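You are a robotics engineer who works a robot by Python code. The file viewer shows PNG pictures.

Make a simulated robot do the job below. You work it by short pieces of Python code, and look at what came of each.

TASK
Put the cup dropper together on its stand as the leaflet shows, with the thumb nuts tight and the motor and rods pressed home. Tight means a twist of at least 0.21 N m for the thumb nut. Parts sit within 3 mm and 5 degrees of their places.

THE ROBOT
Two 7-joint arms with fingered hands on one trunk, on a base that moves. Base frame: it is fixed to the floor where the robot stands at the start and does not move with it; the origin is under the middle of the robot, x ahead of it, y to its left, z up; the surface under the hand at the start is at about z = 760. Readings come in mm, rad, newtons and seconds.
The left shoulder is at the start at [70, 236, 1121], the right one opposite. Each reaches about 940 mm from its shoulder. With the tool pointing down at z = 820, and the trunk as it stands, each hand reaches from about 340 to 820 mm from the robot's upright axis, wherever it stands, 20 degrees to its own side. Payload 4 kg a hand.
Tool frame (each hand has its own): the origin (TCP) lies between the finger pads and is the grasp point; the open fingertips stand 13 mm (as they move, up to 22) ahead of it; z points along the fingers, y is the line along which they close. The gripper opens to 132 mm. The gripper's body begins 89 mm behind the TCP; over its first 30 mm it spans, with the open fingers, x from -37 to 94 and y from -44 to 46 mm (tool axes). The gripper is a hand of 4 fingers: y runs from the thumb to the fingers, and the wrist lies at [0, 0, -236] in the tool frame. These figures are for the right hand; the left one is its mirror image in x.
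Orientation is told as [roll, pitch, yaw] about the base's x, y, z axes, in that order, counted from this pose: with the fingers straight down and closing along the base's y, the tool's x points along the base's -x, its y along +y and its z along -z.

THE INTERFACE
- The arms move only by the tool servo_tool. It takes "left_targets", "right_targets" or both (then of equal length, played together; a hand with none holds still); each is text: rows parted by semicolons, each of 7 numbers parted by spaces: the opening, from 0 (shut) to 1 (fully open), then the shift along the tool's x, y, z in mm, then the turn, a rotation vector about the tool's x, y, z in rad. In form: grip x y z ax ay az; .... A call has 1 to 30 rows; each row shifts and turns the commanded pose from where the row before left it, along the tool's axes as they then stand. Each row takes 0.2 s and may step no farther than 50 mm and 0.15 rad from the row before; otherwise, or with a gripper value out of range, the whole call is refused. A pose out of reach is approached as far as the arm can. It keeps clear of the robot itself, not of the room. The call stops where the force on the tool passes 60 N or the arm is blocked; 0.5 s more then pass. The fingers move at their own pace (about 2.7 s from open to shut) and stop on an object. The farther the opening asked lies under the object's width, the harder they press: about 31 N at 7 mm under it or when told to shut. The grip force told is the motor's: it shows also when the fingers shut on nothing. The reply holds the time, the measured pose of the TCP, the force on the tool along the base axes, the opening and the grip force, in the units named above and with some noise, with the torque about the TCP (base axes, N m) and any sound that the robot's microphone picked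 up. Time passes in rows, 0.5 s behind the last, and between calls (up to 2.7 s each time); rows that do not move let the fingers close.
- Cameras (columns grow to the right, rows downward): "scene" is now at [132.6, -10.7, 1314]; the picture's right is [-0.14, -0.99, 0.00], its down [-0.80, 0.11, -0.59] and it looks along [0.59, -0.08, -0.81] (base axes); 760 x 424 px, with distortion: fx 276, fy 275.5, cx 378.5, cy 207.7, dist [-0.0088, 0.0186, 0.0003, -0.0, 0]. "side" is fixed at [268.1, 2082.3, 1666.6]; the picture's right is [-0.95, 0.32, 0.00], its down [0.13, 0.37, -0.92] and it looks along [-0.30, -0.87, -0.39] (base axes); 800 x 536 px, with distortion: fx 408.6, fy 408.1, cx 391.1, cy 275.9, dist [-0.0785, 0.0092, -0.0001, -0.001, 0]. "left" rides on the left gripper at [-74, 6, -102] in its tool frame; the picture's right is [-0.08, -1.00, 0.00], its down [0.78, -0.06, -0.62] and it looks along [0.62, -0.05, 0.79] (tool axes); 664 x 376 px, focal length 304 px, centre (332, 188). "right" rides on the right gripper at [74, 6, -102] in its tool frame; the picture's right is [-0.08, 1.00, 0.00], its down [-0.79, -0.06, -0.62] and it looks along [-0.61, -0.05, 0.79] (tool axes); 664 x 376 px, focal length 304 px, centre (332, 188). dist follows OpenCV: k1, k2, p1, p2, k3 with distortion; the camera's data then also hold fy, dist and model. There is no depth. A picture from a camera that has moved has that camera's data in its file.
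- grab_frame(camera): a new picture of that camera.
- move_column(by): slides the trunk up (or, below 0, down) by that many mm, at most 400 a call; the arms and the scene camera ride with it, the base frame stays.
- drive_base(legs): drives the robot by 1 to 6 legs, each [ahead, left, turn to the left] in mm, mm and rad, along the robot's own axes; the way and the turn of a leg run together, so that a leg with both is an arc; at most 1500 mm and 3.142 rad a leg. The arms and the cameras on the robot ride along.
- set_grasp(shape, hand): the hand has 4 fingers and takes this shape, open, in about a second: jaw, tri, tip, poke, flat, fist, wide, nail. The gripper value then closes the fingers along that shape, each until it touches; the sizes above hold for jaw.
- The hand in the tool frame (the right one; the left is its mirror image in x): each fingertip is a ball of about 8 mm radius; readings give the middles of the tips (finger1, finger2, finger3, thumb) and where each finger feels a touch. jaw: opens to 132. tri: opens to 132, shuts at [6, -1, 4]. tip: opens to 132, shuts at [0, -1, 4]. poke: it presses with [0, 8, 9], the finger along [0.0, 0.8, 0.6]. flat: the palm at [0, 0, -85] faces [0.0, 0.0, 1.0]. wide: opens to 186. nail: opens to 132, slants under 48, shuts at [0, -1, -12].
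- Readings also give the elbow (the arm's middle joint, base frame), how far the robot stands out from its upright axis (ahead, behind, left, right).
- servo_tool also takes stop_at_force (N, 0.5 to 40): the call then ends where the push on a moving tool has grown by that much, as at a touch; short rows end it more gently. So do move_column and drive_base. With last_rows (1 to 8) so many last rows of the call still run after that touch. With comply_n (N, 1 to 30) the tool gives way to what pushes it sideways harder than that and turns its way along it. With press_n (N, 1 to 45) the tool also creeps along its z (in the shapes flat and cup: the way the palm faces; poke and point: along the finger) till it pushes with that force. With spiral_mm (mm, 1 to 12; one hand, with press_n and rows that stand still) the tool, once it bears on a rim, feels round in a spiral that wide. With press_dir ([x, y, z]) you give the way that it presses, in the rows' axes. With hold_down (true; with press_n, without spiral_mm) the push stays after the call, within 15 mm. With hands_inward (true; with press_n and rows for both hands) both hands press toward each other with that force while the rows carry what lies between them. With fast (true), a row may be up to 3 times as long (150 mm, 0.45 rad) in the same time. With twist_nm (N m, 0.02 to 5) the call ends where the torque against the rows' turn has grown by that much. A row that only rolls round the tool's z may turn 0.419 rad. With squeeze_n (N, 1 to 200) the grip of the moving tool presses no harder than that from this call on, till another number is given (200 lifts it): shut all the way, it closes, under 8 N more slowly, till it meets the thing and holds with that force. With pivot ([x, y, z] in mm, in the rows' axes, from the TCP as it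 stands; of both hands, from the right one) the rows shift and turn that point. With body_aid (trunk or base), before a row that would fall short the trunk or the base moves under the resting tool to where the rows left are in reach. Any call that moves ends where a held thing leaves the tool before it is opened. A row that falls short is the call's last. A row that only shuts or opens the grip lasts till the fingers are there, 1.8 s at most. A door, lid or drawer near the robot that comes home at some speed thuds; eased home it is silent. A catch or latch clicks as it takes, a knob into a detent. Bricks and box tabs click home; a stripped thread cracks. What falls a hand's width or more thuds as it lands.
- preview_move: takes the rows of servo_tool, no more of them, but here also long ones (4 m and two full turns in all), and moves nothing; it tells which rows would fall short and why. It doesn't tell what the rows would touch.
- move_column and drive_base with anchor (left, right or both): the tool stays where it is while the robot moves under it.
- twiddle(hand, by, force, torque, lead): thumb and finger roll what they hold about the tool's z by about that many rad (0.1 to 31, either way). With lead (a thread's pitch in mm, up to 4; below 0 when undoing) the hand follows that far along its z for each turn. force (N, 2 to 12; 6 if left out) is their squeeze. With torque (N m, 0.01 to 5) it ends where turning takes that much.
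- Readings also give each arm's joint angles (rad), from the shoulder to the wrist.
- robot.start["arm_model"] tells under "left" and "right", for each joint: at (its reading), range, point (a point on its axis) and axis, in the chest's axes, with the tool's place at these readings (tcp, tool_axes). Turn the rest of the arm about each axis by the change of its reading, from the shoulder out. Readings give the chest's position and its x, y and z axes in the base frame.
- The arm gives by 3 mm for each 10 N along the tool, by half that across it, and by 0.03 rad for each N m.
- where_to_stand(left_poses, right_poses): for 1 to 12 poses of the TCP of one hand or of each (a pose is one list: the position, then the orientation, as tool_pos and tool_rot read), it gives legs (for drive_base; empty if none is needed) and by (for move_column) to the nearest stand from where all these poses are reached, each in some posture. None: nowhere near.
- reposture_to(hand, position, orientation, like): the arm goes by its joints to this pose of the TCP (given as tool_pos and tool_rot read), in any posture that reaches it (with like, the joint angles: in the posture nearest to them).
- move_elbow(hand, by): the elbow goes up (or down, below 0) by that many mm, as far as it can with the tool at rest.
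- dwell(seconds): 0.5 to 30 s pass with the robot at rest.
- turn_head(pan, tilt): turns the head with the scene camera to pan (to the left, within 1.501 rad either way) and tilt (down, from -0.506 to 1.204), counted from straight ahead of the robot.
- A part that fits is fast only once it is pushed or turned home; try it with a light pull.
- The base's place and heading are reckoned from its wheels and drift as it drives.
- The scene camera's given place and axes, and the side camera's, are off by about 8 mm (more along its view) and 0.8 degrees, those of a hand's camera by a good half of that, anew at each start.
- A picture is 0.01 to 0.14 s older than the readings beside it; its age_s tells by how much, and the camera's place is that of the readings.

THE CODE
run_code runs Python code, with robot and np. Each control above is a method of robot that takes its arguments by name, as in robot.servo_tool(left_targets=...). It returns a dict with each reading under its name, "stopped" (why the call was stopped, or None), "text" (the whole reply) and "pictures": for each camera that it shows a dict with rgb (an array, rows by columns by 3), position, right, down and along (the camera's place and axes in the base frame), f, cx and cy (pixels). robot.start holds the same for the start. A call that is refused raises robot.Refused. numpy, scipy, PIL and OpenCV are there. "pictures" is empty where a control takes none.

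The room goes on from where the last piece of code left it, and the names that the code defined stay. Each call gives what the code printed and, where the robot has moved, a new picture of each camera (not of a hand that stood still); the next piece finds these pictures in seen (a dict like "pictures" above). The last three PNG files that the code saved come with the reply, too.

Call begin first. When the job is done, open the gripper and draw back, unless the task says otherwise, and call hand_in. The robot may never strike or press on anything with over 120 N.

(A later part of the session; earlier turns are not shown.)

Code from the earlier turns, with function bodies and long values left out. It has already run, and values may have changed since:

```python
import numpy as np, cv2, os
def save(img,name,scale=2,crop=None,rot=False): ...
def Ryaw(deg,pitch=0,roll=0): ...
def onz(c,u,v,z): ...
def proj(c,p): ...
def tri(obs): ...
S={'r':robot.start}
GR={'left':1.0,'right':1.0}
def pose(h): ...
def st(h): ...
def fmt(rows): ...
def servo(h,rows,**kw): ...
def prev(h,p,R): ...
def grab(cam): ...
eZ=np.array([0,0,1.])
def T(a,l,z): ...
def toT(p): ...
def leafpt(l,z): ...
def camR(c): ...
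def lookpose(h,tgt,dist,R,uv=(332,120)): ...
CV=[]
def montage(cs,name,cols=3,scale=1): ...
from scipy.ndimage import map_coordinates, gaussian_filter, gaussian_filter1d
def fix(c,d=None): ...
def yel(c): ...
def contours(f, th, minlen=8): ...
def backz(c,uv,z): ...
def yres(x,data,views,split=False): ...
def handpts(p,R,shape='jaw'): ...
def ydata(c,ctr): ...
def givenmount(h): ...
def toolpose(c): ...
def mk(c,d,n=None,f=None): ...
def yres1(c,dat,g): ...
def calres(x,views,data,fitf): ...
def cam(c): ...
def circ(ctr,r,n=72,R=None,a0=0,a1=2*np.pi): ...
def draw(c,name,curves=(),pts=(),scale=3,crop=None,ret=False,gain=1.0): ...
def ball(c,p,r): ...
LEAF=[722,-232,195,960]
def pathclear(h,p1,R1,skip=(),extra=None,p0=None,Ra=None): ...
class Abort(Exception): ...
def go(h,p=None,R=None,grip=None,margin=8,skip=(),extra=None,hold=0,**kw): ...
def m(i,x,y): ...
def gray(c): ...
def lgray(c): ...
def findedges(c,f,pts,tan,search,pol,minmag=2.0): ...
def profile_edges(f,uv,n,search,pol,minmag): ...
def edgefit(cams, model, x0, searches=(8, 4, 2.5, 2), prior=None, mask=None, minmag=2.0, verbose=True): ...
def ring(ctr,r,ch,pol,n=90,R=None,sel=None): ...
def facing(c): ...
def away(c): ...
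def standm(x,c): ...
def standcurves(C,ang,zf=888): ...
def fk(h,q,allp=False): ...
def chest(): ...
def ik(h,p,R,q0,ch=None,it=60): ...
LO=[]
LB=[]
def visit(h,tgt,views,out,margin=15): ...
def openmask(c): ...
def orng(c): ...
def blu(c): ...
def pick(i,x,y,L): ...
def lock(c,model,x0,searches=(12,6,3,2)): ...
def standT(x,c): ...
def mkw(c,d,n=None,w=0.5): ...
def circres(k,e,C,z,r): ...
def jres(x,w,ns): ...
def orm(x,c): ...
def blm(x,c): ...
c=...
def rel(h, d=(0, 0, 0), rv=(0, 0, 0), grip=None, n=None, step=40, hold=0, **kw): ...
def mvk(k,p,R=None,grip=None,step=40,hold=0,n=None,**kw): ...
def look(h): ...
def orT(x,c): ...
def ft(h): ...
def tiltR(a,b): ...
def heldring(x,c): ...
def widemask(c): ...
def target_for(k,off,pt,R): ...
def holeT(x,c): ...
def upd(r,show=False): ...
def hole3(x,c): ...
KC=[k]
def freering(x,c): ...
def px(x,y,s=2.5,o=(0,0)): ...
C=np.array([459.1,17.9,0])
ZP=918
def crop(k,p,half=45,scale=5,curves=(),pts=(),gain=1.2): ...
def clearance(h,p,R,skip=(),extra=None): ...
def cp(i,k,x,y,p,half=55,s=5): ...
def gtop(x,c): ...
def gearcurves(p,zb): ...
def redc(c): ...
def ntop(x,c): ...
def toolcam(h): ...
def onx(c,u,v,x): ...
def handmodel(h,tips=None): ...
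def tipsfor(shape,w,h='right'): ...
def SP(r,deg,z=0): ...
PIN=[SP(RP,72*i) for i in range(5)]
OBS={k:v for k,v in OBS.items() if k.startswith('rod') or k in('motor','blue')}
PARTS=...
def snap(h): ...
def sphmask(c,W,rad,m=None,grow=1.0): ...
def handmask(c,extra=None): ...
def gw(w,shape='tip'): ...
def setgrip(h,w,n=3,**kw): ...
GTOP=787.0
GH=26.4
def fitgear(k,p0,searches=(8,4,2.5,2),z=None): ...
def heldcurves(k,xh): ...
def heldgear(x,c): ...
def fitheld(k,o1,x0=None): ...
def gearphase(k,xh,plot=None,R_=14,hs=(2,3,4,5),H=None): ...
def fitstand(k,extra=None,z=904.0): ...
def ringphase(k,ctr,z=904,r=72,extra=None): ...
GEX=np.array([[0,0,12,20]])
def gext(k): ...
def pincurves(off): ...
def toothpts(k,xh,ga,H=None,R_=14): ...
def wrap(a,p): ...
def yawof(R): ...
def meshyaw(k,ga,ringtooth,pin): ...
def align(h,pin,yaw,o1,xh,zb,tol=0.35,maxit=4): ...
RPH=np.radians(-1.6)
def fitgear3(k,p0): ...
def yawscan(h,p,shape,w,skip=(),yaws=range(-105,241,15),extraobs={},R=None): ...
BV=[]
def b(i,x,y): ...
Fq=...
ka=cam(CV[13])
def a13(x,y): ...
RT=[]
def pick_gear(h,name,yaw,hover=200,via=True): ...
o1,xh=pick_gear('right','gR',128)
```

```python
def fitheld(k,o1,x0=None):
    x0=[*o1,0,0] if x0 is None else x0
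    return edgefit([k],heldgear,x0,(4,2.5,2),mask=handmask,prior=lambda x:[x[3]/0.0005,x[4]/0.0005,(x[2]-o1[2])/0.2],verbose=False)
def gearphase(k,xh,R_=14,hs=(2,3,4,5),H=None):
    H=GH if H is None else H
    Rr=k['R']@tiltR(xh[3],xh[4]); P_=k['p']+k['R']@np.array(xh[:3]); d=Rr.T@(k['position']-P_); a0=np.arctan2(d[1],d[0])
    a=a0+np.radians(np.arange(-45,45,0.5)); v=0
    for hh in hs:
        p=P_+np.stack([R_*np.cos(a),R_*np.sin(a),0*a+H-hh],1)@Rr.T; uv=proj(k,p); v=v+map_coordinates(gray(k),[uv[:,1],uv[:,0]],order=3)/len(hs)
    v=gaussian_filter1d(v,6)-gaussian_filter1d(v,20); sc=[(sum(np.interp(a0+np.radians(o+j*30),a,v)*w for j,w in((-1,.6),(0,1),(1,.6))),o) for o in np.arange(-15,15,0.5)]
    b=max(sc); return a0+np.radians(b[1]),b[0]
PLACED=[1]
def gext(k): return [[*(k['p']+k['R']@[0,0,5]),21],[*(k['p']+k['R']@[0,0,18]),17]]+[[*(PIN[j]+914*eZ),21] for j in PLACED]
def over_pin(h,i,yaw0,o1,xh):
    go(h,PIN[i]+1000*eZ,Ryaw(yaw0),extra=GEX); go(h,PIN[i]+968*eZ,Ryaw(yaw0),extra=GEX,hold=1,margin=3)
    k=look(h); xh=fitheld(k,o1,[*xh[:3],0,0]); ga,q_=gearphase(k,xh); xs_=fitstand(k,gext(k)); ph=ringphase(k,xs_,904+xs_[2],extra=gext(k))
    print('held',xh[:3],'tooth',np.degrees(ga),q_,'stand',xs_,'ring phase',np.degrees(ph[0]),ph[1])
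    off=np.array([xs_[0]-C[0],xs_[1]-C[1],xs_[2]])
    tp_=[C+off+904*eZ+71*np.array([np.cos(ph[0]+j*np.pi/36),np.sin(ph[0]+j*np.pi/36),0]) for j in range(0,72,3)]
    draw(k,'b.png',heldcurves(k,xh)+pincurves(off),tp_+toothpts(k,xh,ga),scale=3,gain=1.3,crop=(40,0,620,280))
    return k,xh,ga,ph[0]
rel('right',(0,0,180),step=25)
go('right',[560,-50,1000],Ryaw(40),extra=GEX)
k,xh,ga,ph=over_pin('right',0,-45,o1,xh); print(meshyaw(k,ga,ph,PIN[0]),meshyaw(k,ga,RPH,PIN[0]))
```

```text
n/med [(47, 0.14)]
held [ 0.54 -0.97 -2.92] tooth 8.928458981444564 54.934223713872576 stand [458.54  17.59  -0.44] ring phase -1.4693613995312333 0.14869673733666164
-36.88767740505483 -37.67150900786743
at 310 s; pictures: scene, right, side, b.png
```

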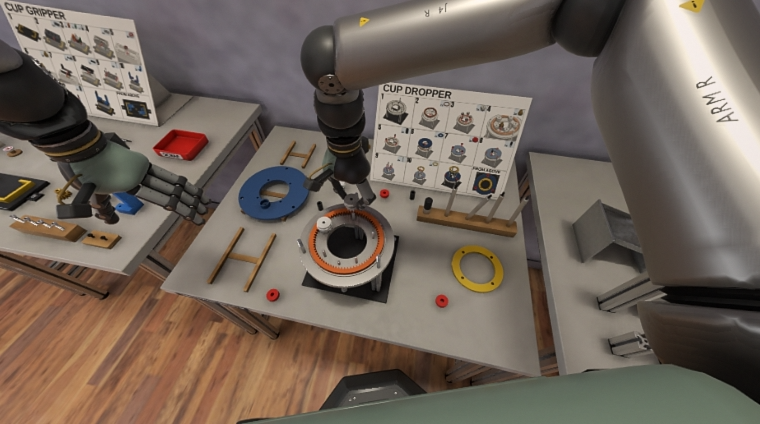

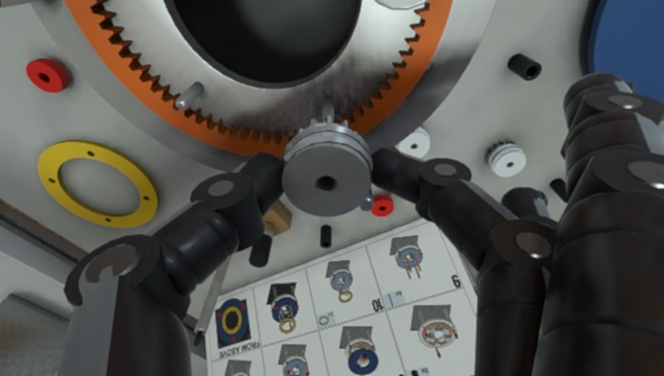

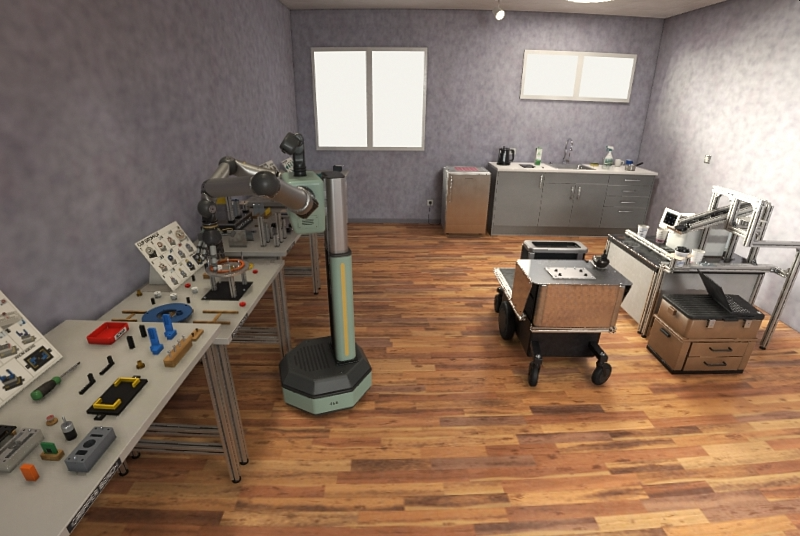

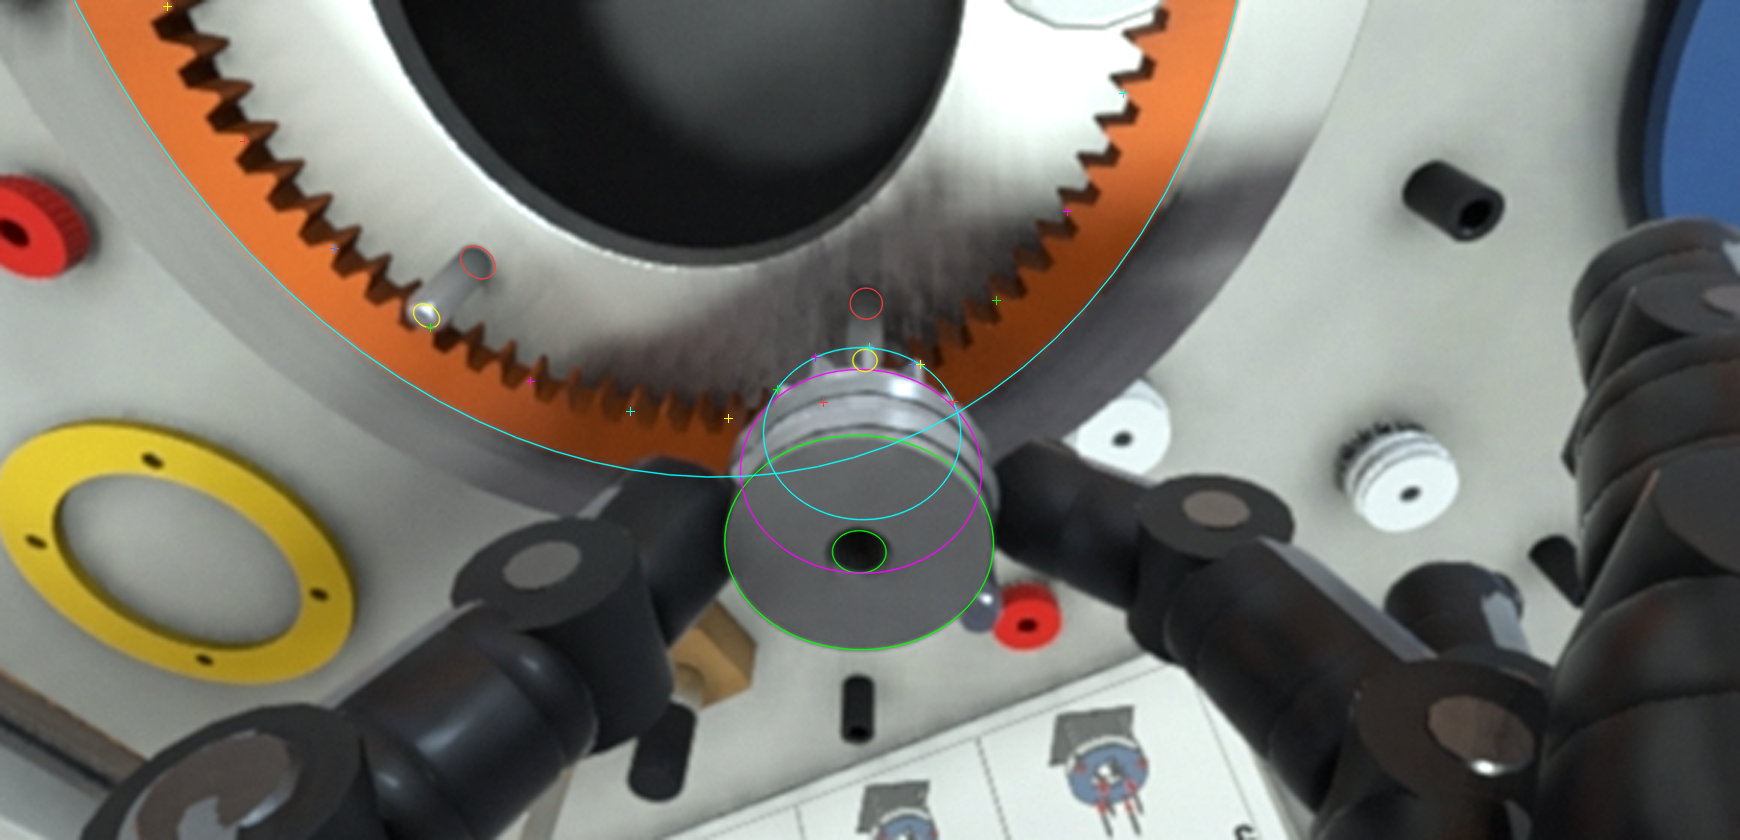

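```python
def bottomz(h,o1): 
    p,R=pose(h); return (p+R@(np.array(o1)+[0,0,GH]))[2]
def insert_gear(h,i,yaw,o1,xh):
    k,xh=align(h,PIN[i],yaw,o1,xh,ZP+3)
    r=rel(h,(0,0,-30),n=15,stop_at_force=3); st(h); zb=bottomz(h,o1); print('bottom',zb)
    if 900<zb<908:
        g=GR[h]; rows=[[g,0,0,0,0,0,0]]*2+[[g,0,0,0,0,0,0.03]]*4+[[g,0,0,0,0,0,-0.03]]*8+[[g,0,0,0,0,0,0.03]]*4+[[g,0,0,0,0,0,0]]*3
        servo(h,rows,press_n=2); st(h); zb=bottomz(h,o1); print('after twist',zb)
    if zb<900:
        servo(h,[[GR[h],0,0,0,0,0,0]]*5,press_n=3); st(h); zb=bottomz(h,o1); print('pressed',zb)
    return zb
def release_gear(h,i):
    setgrip(h,44,3); rel(h,(0,0,50),n=4,hold=1); PLACED.append(i); OBS['pin%d'%i]=(PIN[i][:2],18,922)
    k=look(h); xs_=fitstand(k,gext(k)[2:]); off=np.array([xs_[0]-C[0],xs_[1]-C[1],xs_[2]])
    print('ring phase',np.degrees(ringphase(k,xs_,904+xs_[2],extra=gext(k)[2:])[0]))
    draw(k,'a.png',sum([gearcurves(PIN[j]+off+921*eZ,894.5+off[2])[:2] for j in PLACED],[]),scale=3,gain=1.3,crop=(60,0,600,260))
zb=insert_gear('right',0,-37.3,o1,xh)
if zb<897.5: release_gear('right',0)
```

```text
n/med [(47, 0.13)]
 err [  0.57  -0.29 -23.86] rot [-0.13 -0.09  7.44] held [ 0.53 -1.01 -2.91] [-0. -0.] off [-0.2  -0.14 -0.17]
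  n/med [(42, 0.09)]
 err [-0.28  1.28  0.78] rot [0.22 0.18 0.25] held [ 0.47 -0.88 -2.9 ] [ 0. -0.] off [-0.1  -0.38 -0.46]
  n/med [(42, 0.09)]
 err [-0.33 -1.11 -0.26] rot [-0.28 -0.32 -0.15] held [ 0.49 -0.23 -2.91] [ 0. -0.] off [-0.14  0.25 -0.3 ]
  n/med [(43, 0.1)]
 err [ 0.35  0.29 -0.32] rot [-0.22  0.17  0.37] held [ 0.5  -0.22 -2.91] [ 0. -0.] off [ 0.15  0.17 -0.51]
STOPPED: stopped in row 15 (right hand): the force on the tool changed by as much as was asked; the commanded pose now 
right t 317.8 pos [515.6, -2.0, 918.2] rot [  0.2  -0.1 -37.8] F [0.3, 0.6, 1.2] M [0.06, -0.03, 0.03] w 31.5 gf 8.0
bottom 894.7048227573862
right t 319.0 pos [515.6, -2.3, 917.7] rot [  0.2   0.  -37.5] F [0.5, 1.7, 3.6] M [0.07, -0.06, -0.03] w 31.6 gf 8.9
pressed 894.2045841425074
  n/med [(56, 0.13)]
ring phase -1.2379865613442929
at 324 s; pictures: scene, right, side, a.png
```

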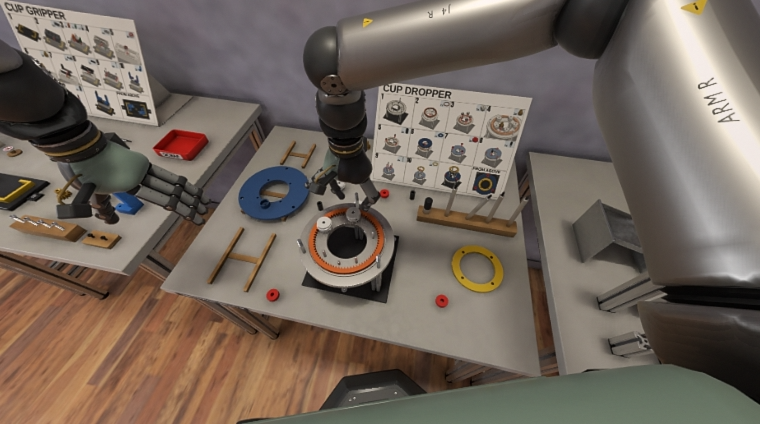

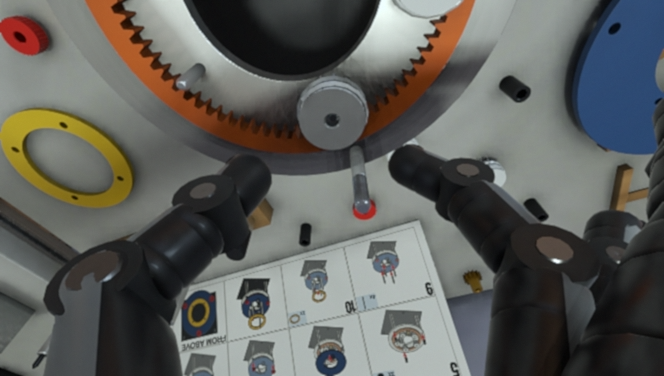

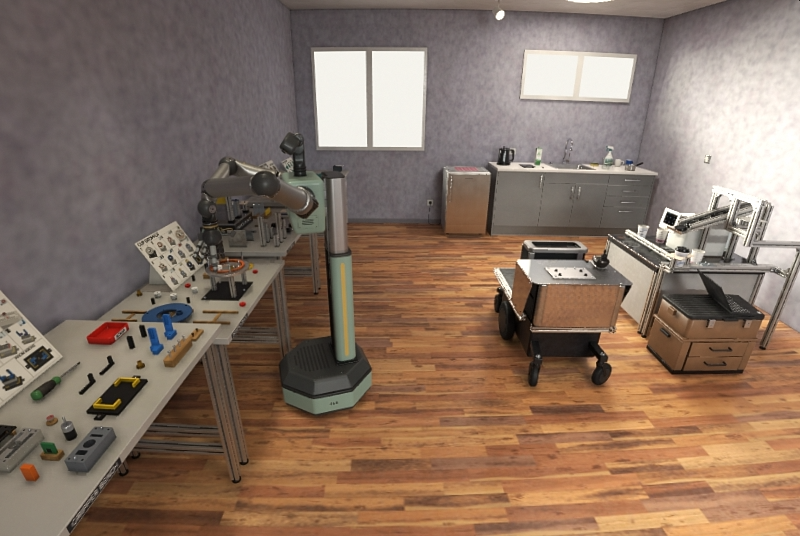

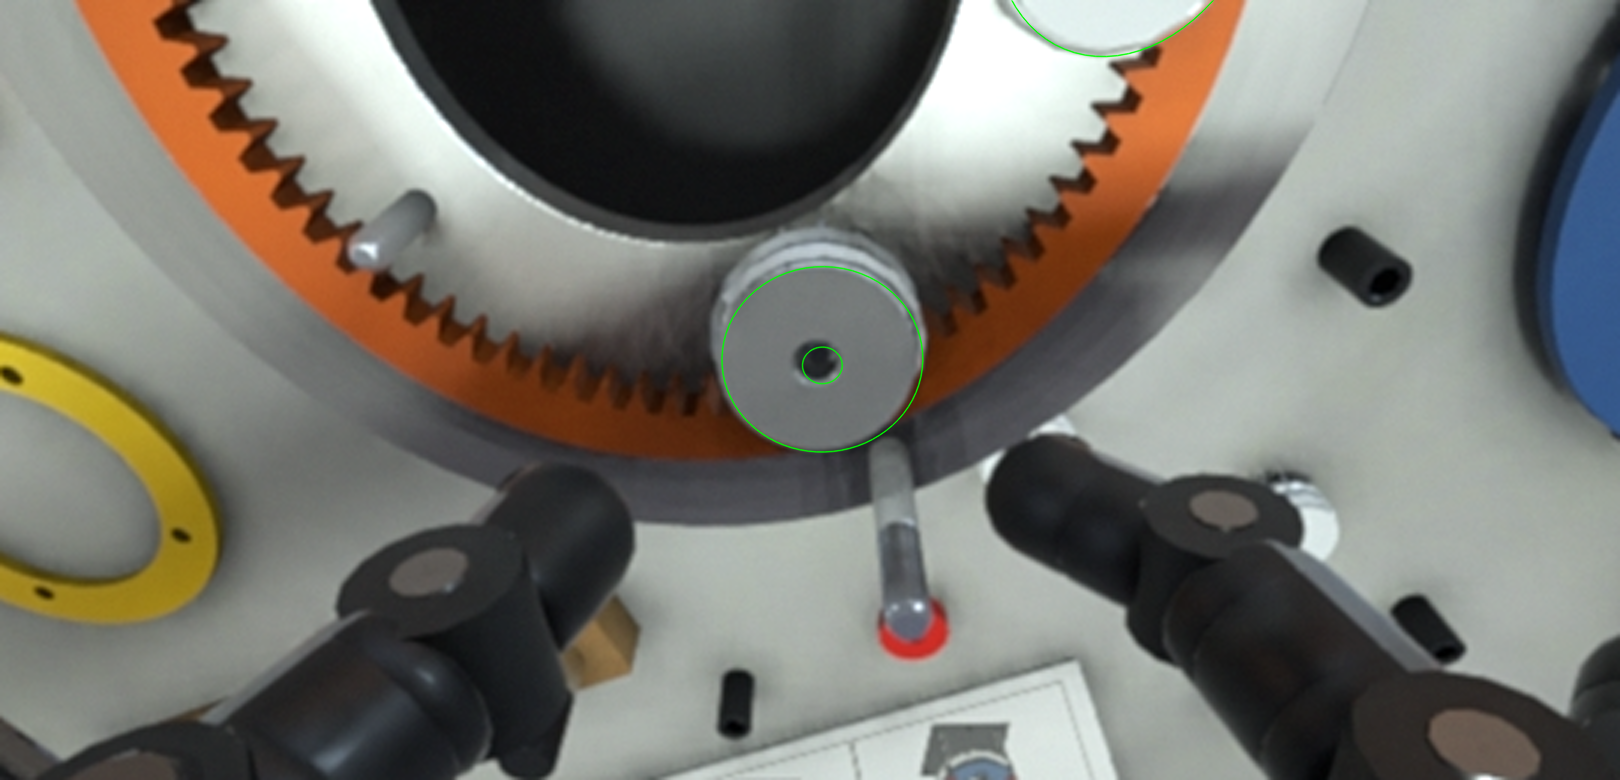

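```python
print(yawscan('right',[*PARTS['gL'],785.5],'tip',52,('gL','table'),yaws=range(130,215,5)))
go('right',PIN[0]+1000*eZ,Ryaw(-37)); go('right',[600,-20,1000],Ryaw(60))
for p in ([*PARTS['gL'],785.5],[*PARTS['g2'],785.5]):
    for dz in (0,-120,-200):
        ch=(chest()[0]+[0,0,dz],chest()[1])
        for h in ('right','left'):
            q,e,mg=ik(h,np.array(p),Ryaw(165),S['r'][h+'_joint angles'],ch); print(p,dz,h,q,round(e,3))
```

```text
130:3(stand) 135:11 140:18 145:24 150:26 155:26 160:26 165:21 170:14 175:8 180:2(n3) 185:-1(n3) 190:-2(n3) 195:-2(n3) 200:0(n3) 205:4(n3) 210:5(n3)
[np.float64(640.265355155402), np.float64(-16.055926387864144), 785.5] 0 right [ 1.48 -0.14 -2.14  0.67 -1.13  0.36 -1.96] 0.0
[np.float64(640.265355155402), np.float64(-16.055926387864144), 785.5] 0 left [ 1.47 -0.29 -2.3   0.53 -1.08  0.53  0.72] 0.0
[np.float64(640.265355155402), np.float64(-16.055926387864144), 785.5] -120 right [ 1.77 -0.07 -2.18  0.96 -1.15  0.51 -1.8 ] 0.0
[np.float64(640.265355155402), np.float64(-16.055926387864144), 785.5] -120 left [ 1.75 -0.18 -2.2   0.83 -1.17  0.56  0.81] 0.0
[np.float64(640.265355155402), np.float64(-16.055926387864144), 785.5] -200 right [ 1.95 -0.08 -2.23  1.02 -1.16  0.67 -1.77] 0.0
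[np.float64(640.265355155402), np.float64(-16.055926387864144), 785.5] -200 left [ 1.93 -0.18 -2.26  0.91 -1.16  0.73  0.86] 0.0
[np.float64(734.9250625632758), np.float64(35.921877031331476), 785.5] 0 right [ 1.55 -0.27 -2.57  0.45 -0.02  1.11 -0.98] 0.919
[np.float64(734.9250625632758), np.float64(35.921877031331476), 785.5] 0 left [ 1.48 -0.2  -2.57  0.36 -0.06  1.19  1.52] 0.979
[np.float64(734.9250625632758), np.float64(35.921877031331476), 785.5] -120 right [ 1.59 -0.4  -2.57  0.15 -0.06  1.42 -1.  ] 0.882
[np.float64(734.9250625632758), np.float64(35.921877031331476), 785.5] -120 left [ 1.67 -0.31 -2.57  0.38 -0.52  1.24  1.14] 0.611
[np.float64(734.9250625632758), np.float64(35.921877031331476), 785.5] -200 right [ 1.56 -0.4  -2.57  0.03  0.05  1.64 -0.9 ] 0.691
[np.float64(734.9250625632758), np.float64(35.921877031331476), 785.5] -200 left [ 1.83 -0.31 -2.57  0.48 -0.6   1.29  1.08] 0.56
at 328 s; pictures: scene, right, side
```

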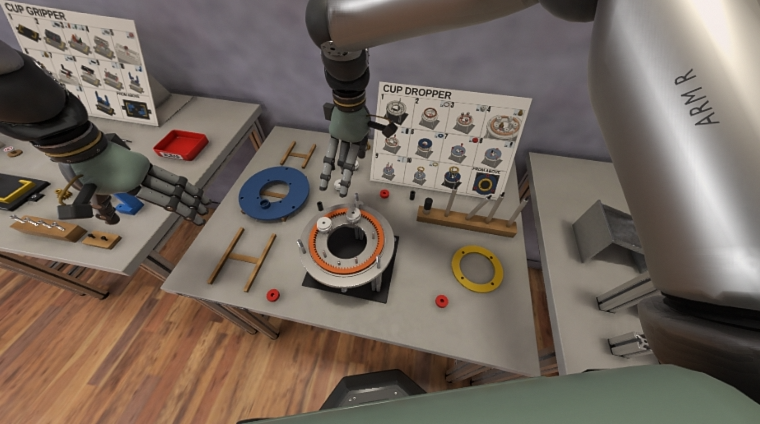

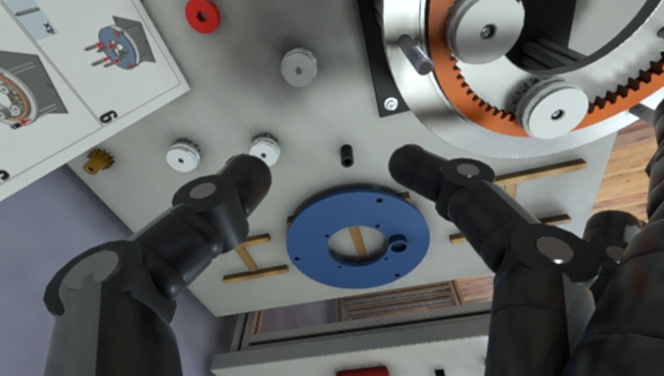

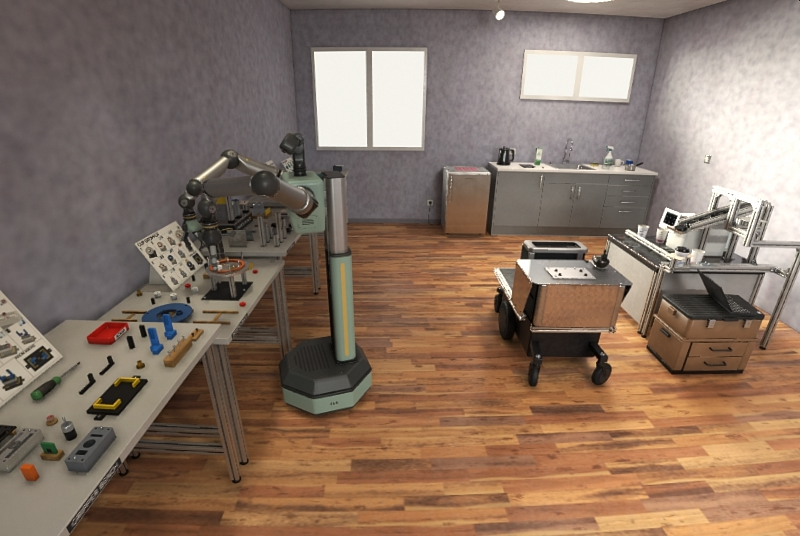

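```python
o1,xh=pick_gear('right','gL',153)
rel('right',(0,0,185),step=25)
k,xh,ga,ph=over_pin('right',4,183,o1,xh); yaw=meshyaw(k,ga,ph,PIN[4]); print(yaw)
```

```text
n/med [(51, 0.2)]
clear (25.6, 'stand')
  n/med [(51, 0.19)]
  n/med [(50, 0.34)]
before [-0.67  0.58 -0.2 ]
right t 339.7 pos [640.9, -16.9, 786.6] rot [  0.2  -0.1 153.1] F [-0.1, -0.1, 0.3] M [0.01, 0.01, -0.01] w 29.9 gf 8.3
  n/med [(43, 0.37)]
closed [-0.88 -0.68 -0.3 ] tooth 20.556850967381067
held [-1.12 -0.96 -0.35] [-0. -0.]
right t 341.9 pos [641.9, -15.1, 817.0] rot [  0.2  -0.1 153.1] F [-0.9, -0.7, -0.4] M [0.0, 0.0, 0.0] w 29.9 gf 8.4
  n/med [(42, 0.22)]
held [-0.89 -0.72 -0.28] tooth 16.589146470638134 18.85310418933597 stand [458.92  18.7   -1.11] ring phase -1.272764964398557 0.21705489211347784
-178.04747575298035
at 348 s; pictures: scene, right, side, a.png, b.png
```

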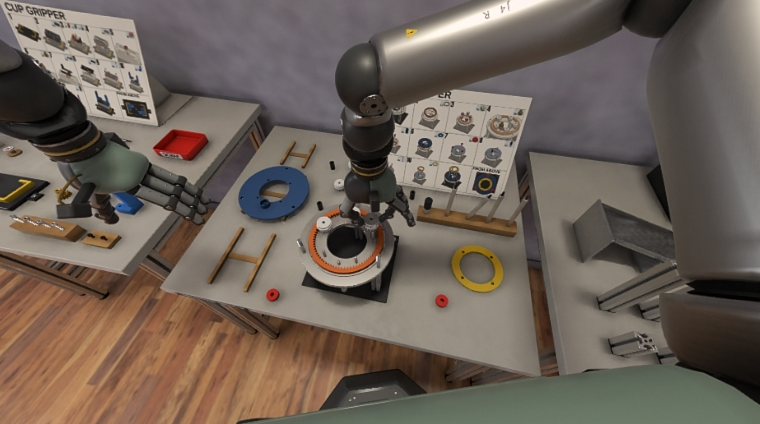

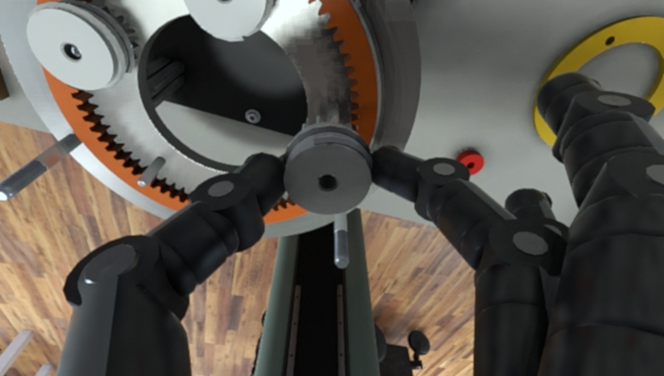

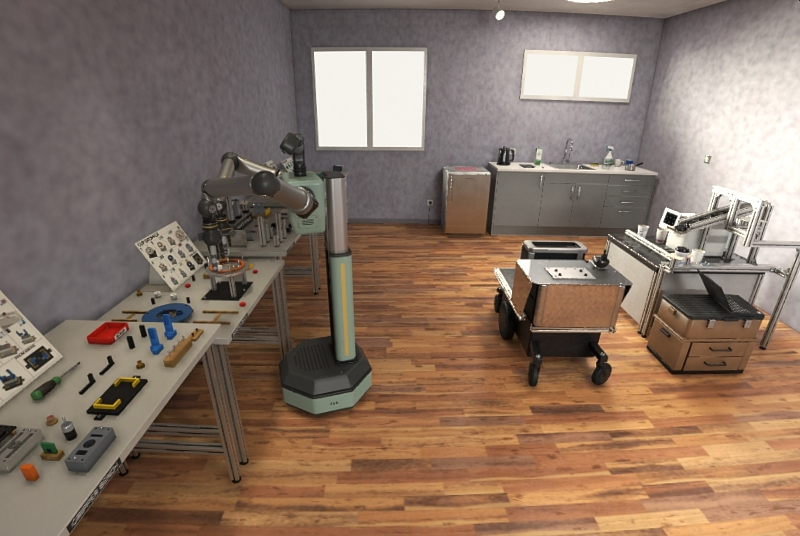

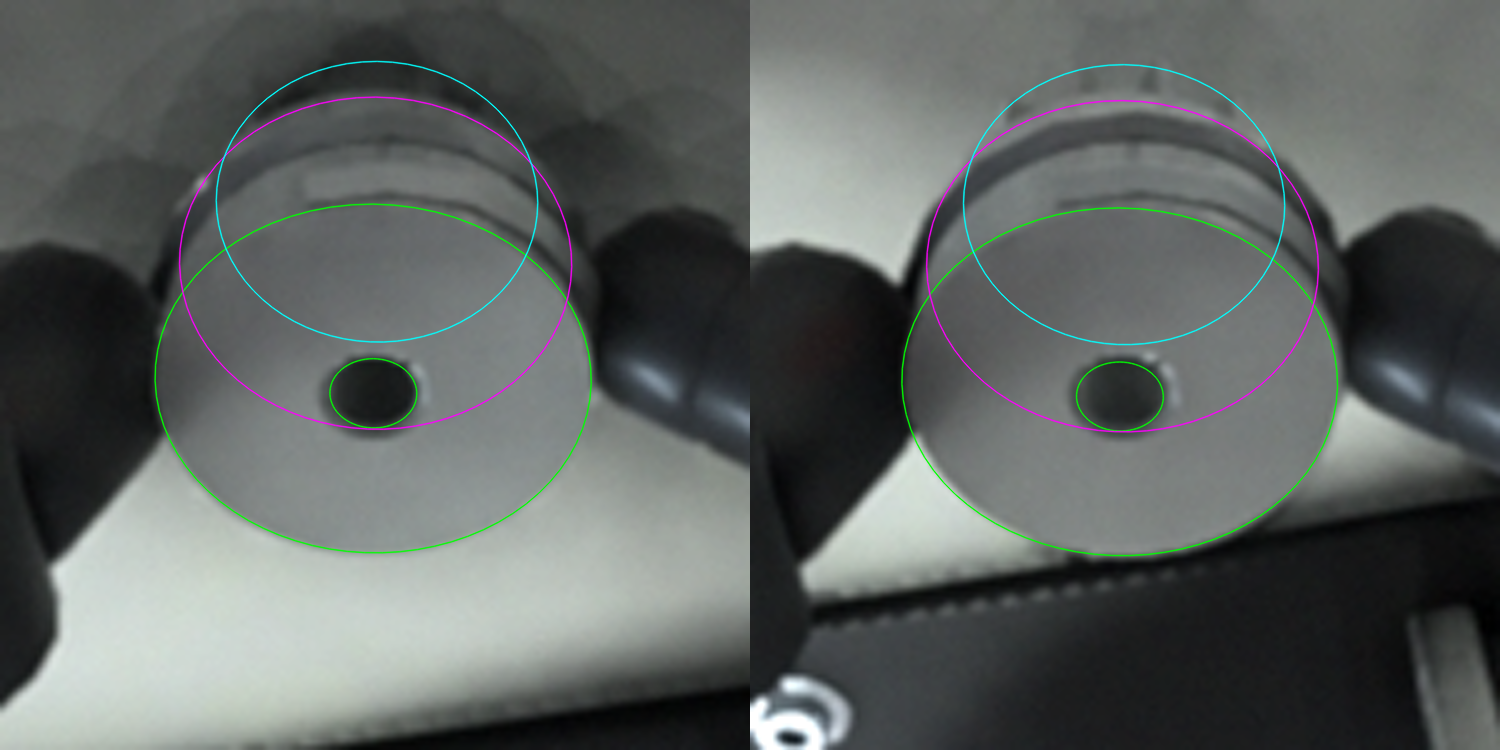

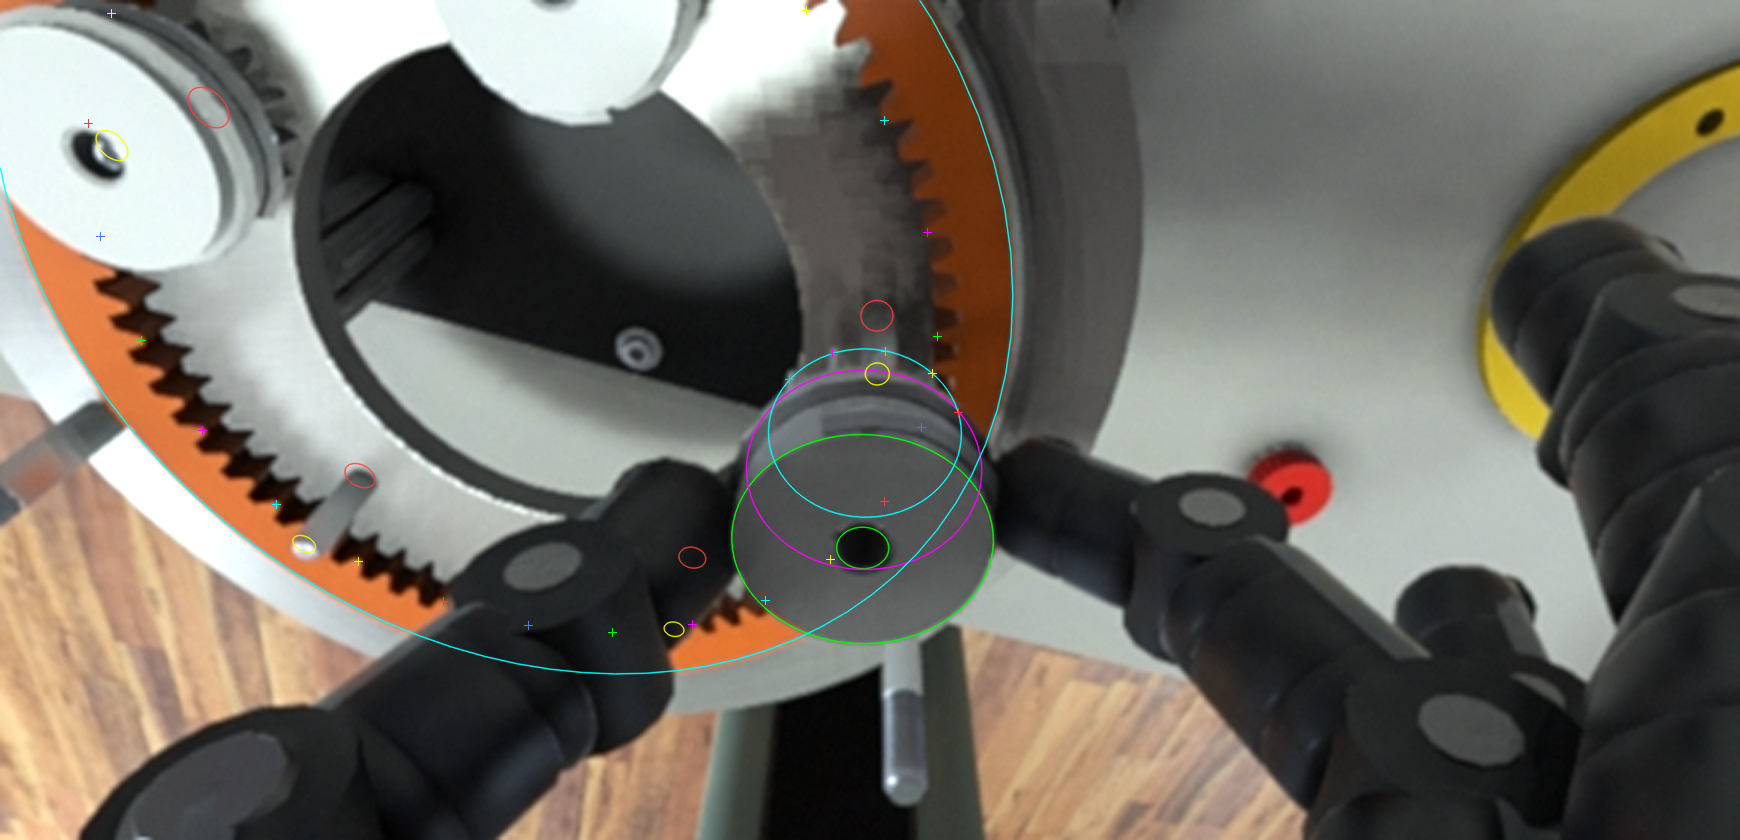

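```python
o1[2]=-0.8
zb=insert_gear('right',4,yaw-1.0,o1,xh)
if zb<897.5: release_gear('right',4)
```

```text
n/med [(43, 0.21)]
 err [ -1.88  -1.94 -20.74] rot [ 0.17  0.09 -2.14] held [-0.48 -0.65 -0.76] [0. 0.] off [-0.16  0.64 -0.92]
  n/med [(44, 0.27)]
 err [ 0.95 -0.65  1.86] rot [-0.03  0.11 -0.16] held [-0.24 -0.71 -0.78] [0. 0.] off [-0.68  0.34 -1.04]
  n/med [(43, 0.24)]
 err [ 0.38 -0.55  0.8 ] rot [-0.11  0.09  0.3 ] held [-0.36 -0.78 -0.77] [0. 0.] off [-0.78  0.08 -0.8 ]
  n/med [(43, 0.19)]
 err [0.6  0.18 0.56] rot [-0.05 -0.07 -0.14] held [-0.31 -0.74 -0.77] [0. 0.] off [-1.19  0.92 -0.6 ]
STOPPED: stopped in row 15 (right hand): the force on the tool changed by as much as was asked; the commanded pose now 
right t 355.8 pos [456.0, -42.8, 919.8] rot [   0.    -0.1 -178.9] F [0.4, -0.6, 1.1] M [0.01, 0.01, -0.02] w 30.3 gf 8.4
bottom 894.2018134927456
right t 357.0 pos [456.0, -42.7, 919.5] rot [   0.    -0.1 -178.9] F [1.2, -0.6, 3.7] M [0.0, 0.0, 0.0] w 30.3 gf 8.3
pressed 893.9018134927456
  n/med [(60, 0.2)]
ring phase -1.340864833498024
at 361 s; pictures: scene, right, side, a.png
```

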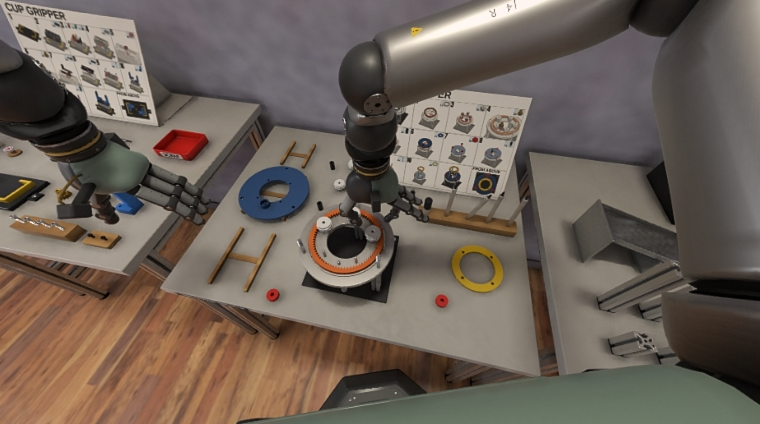

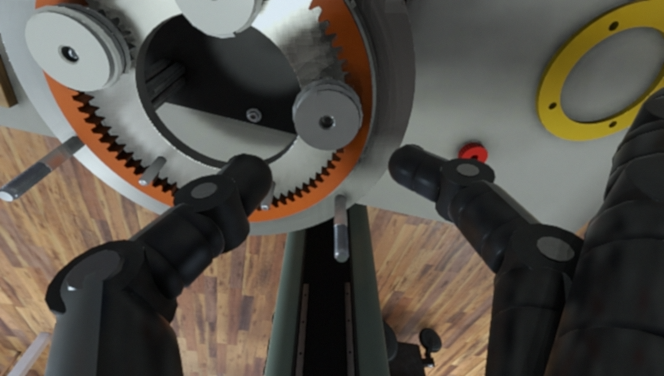

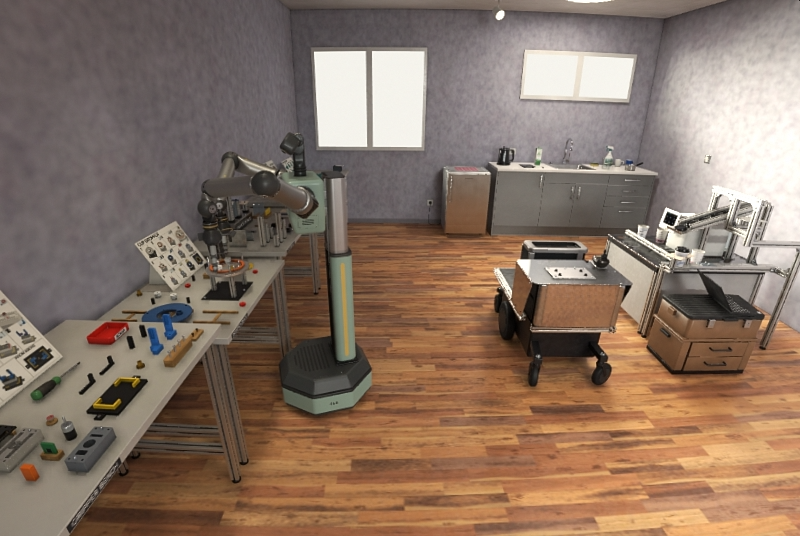

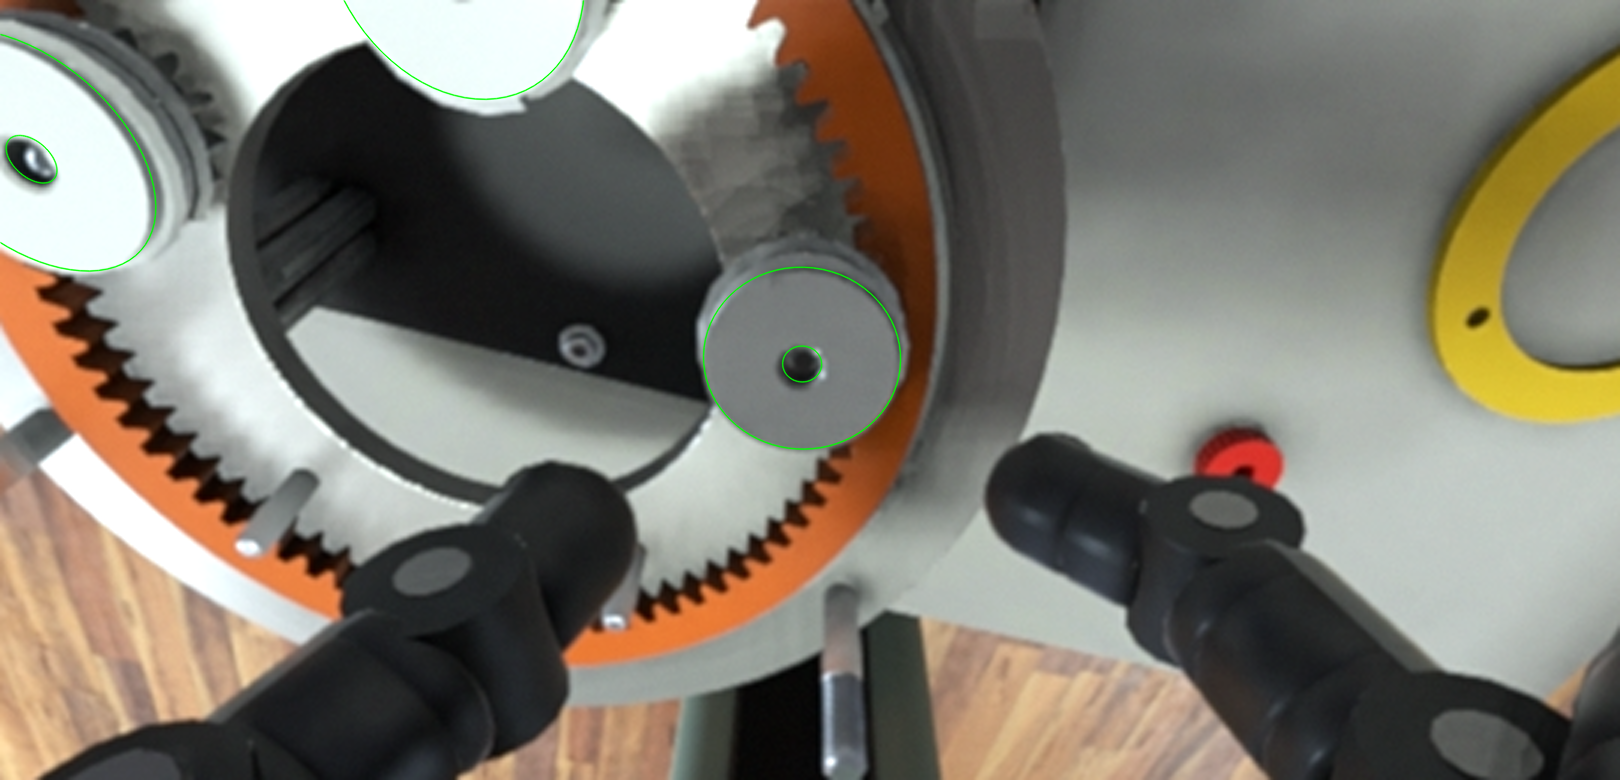

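```python
go('right',PIN[4]+1010*eZ,Ryaw(180)); go('right',[450,-150,1050],Ryaw(90)); go('right',[450,-250,1080],Ryaw(0))
sd_=grab('side'); save(sd_,'a.png',4.5,(110,190,400,440))
print('table corners', [toT(onz(cam(LO[2]),*px(1387,211),760)), toT(onz(cam(CV[3]),45,98,760))])
kk=cam(LB[3]); print('back edge',toT(onz(kk,403,286,760)),toT(onz(kk,200,277,760)))
draw(kk,'b.png',[],scale=5,crop=(120,190,440,376),gain=1.4)
draw(cam(KC[2]) if False else KC[2],'c.png',[],scale=5,crop=(200,220,480,376),gain=1.4)
```

```text
table corners [array([268.57, 628.56, 760.  ]), array([ 270.54, -286.74,  760.  ])]
back edge [944.47 632.31 760.  ] [944.83 230.4  760.  ]
at 369 s; pictures: scene, right, side, a.png, b.png, c.png
```

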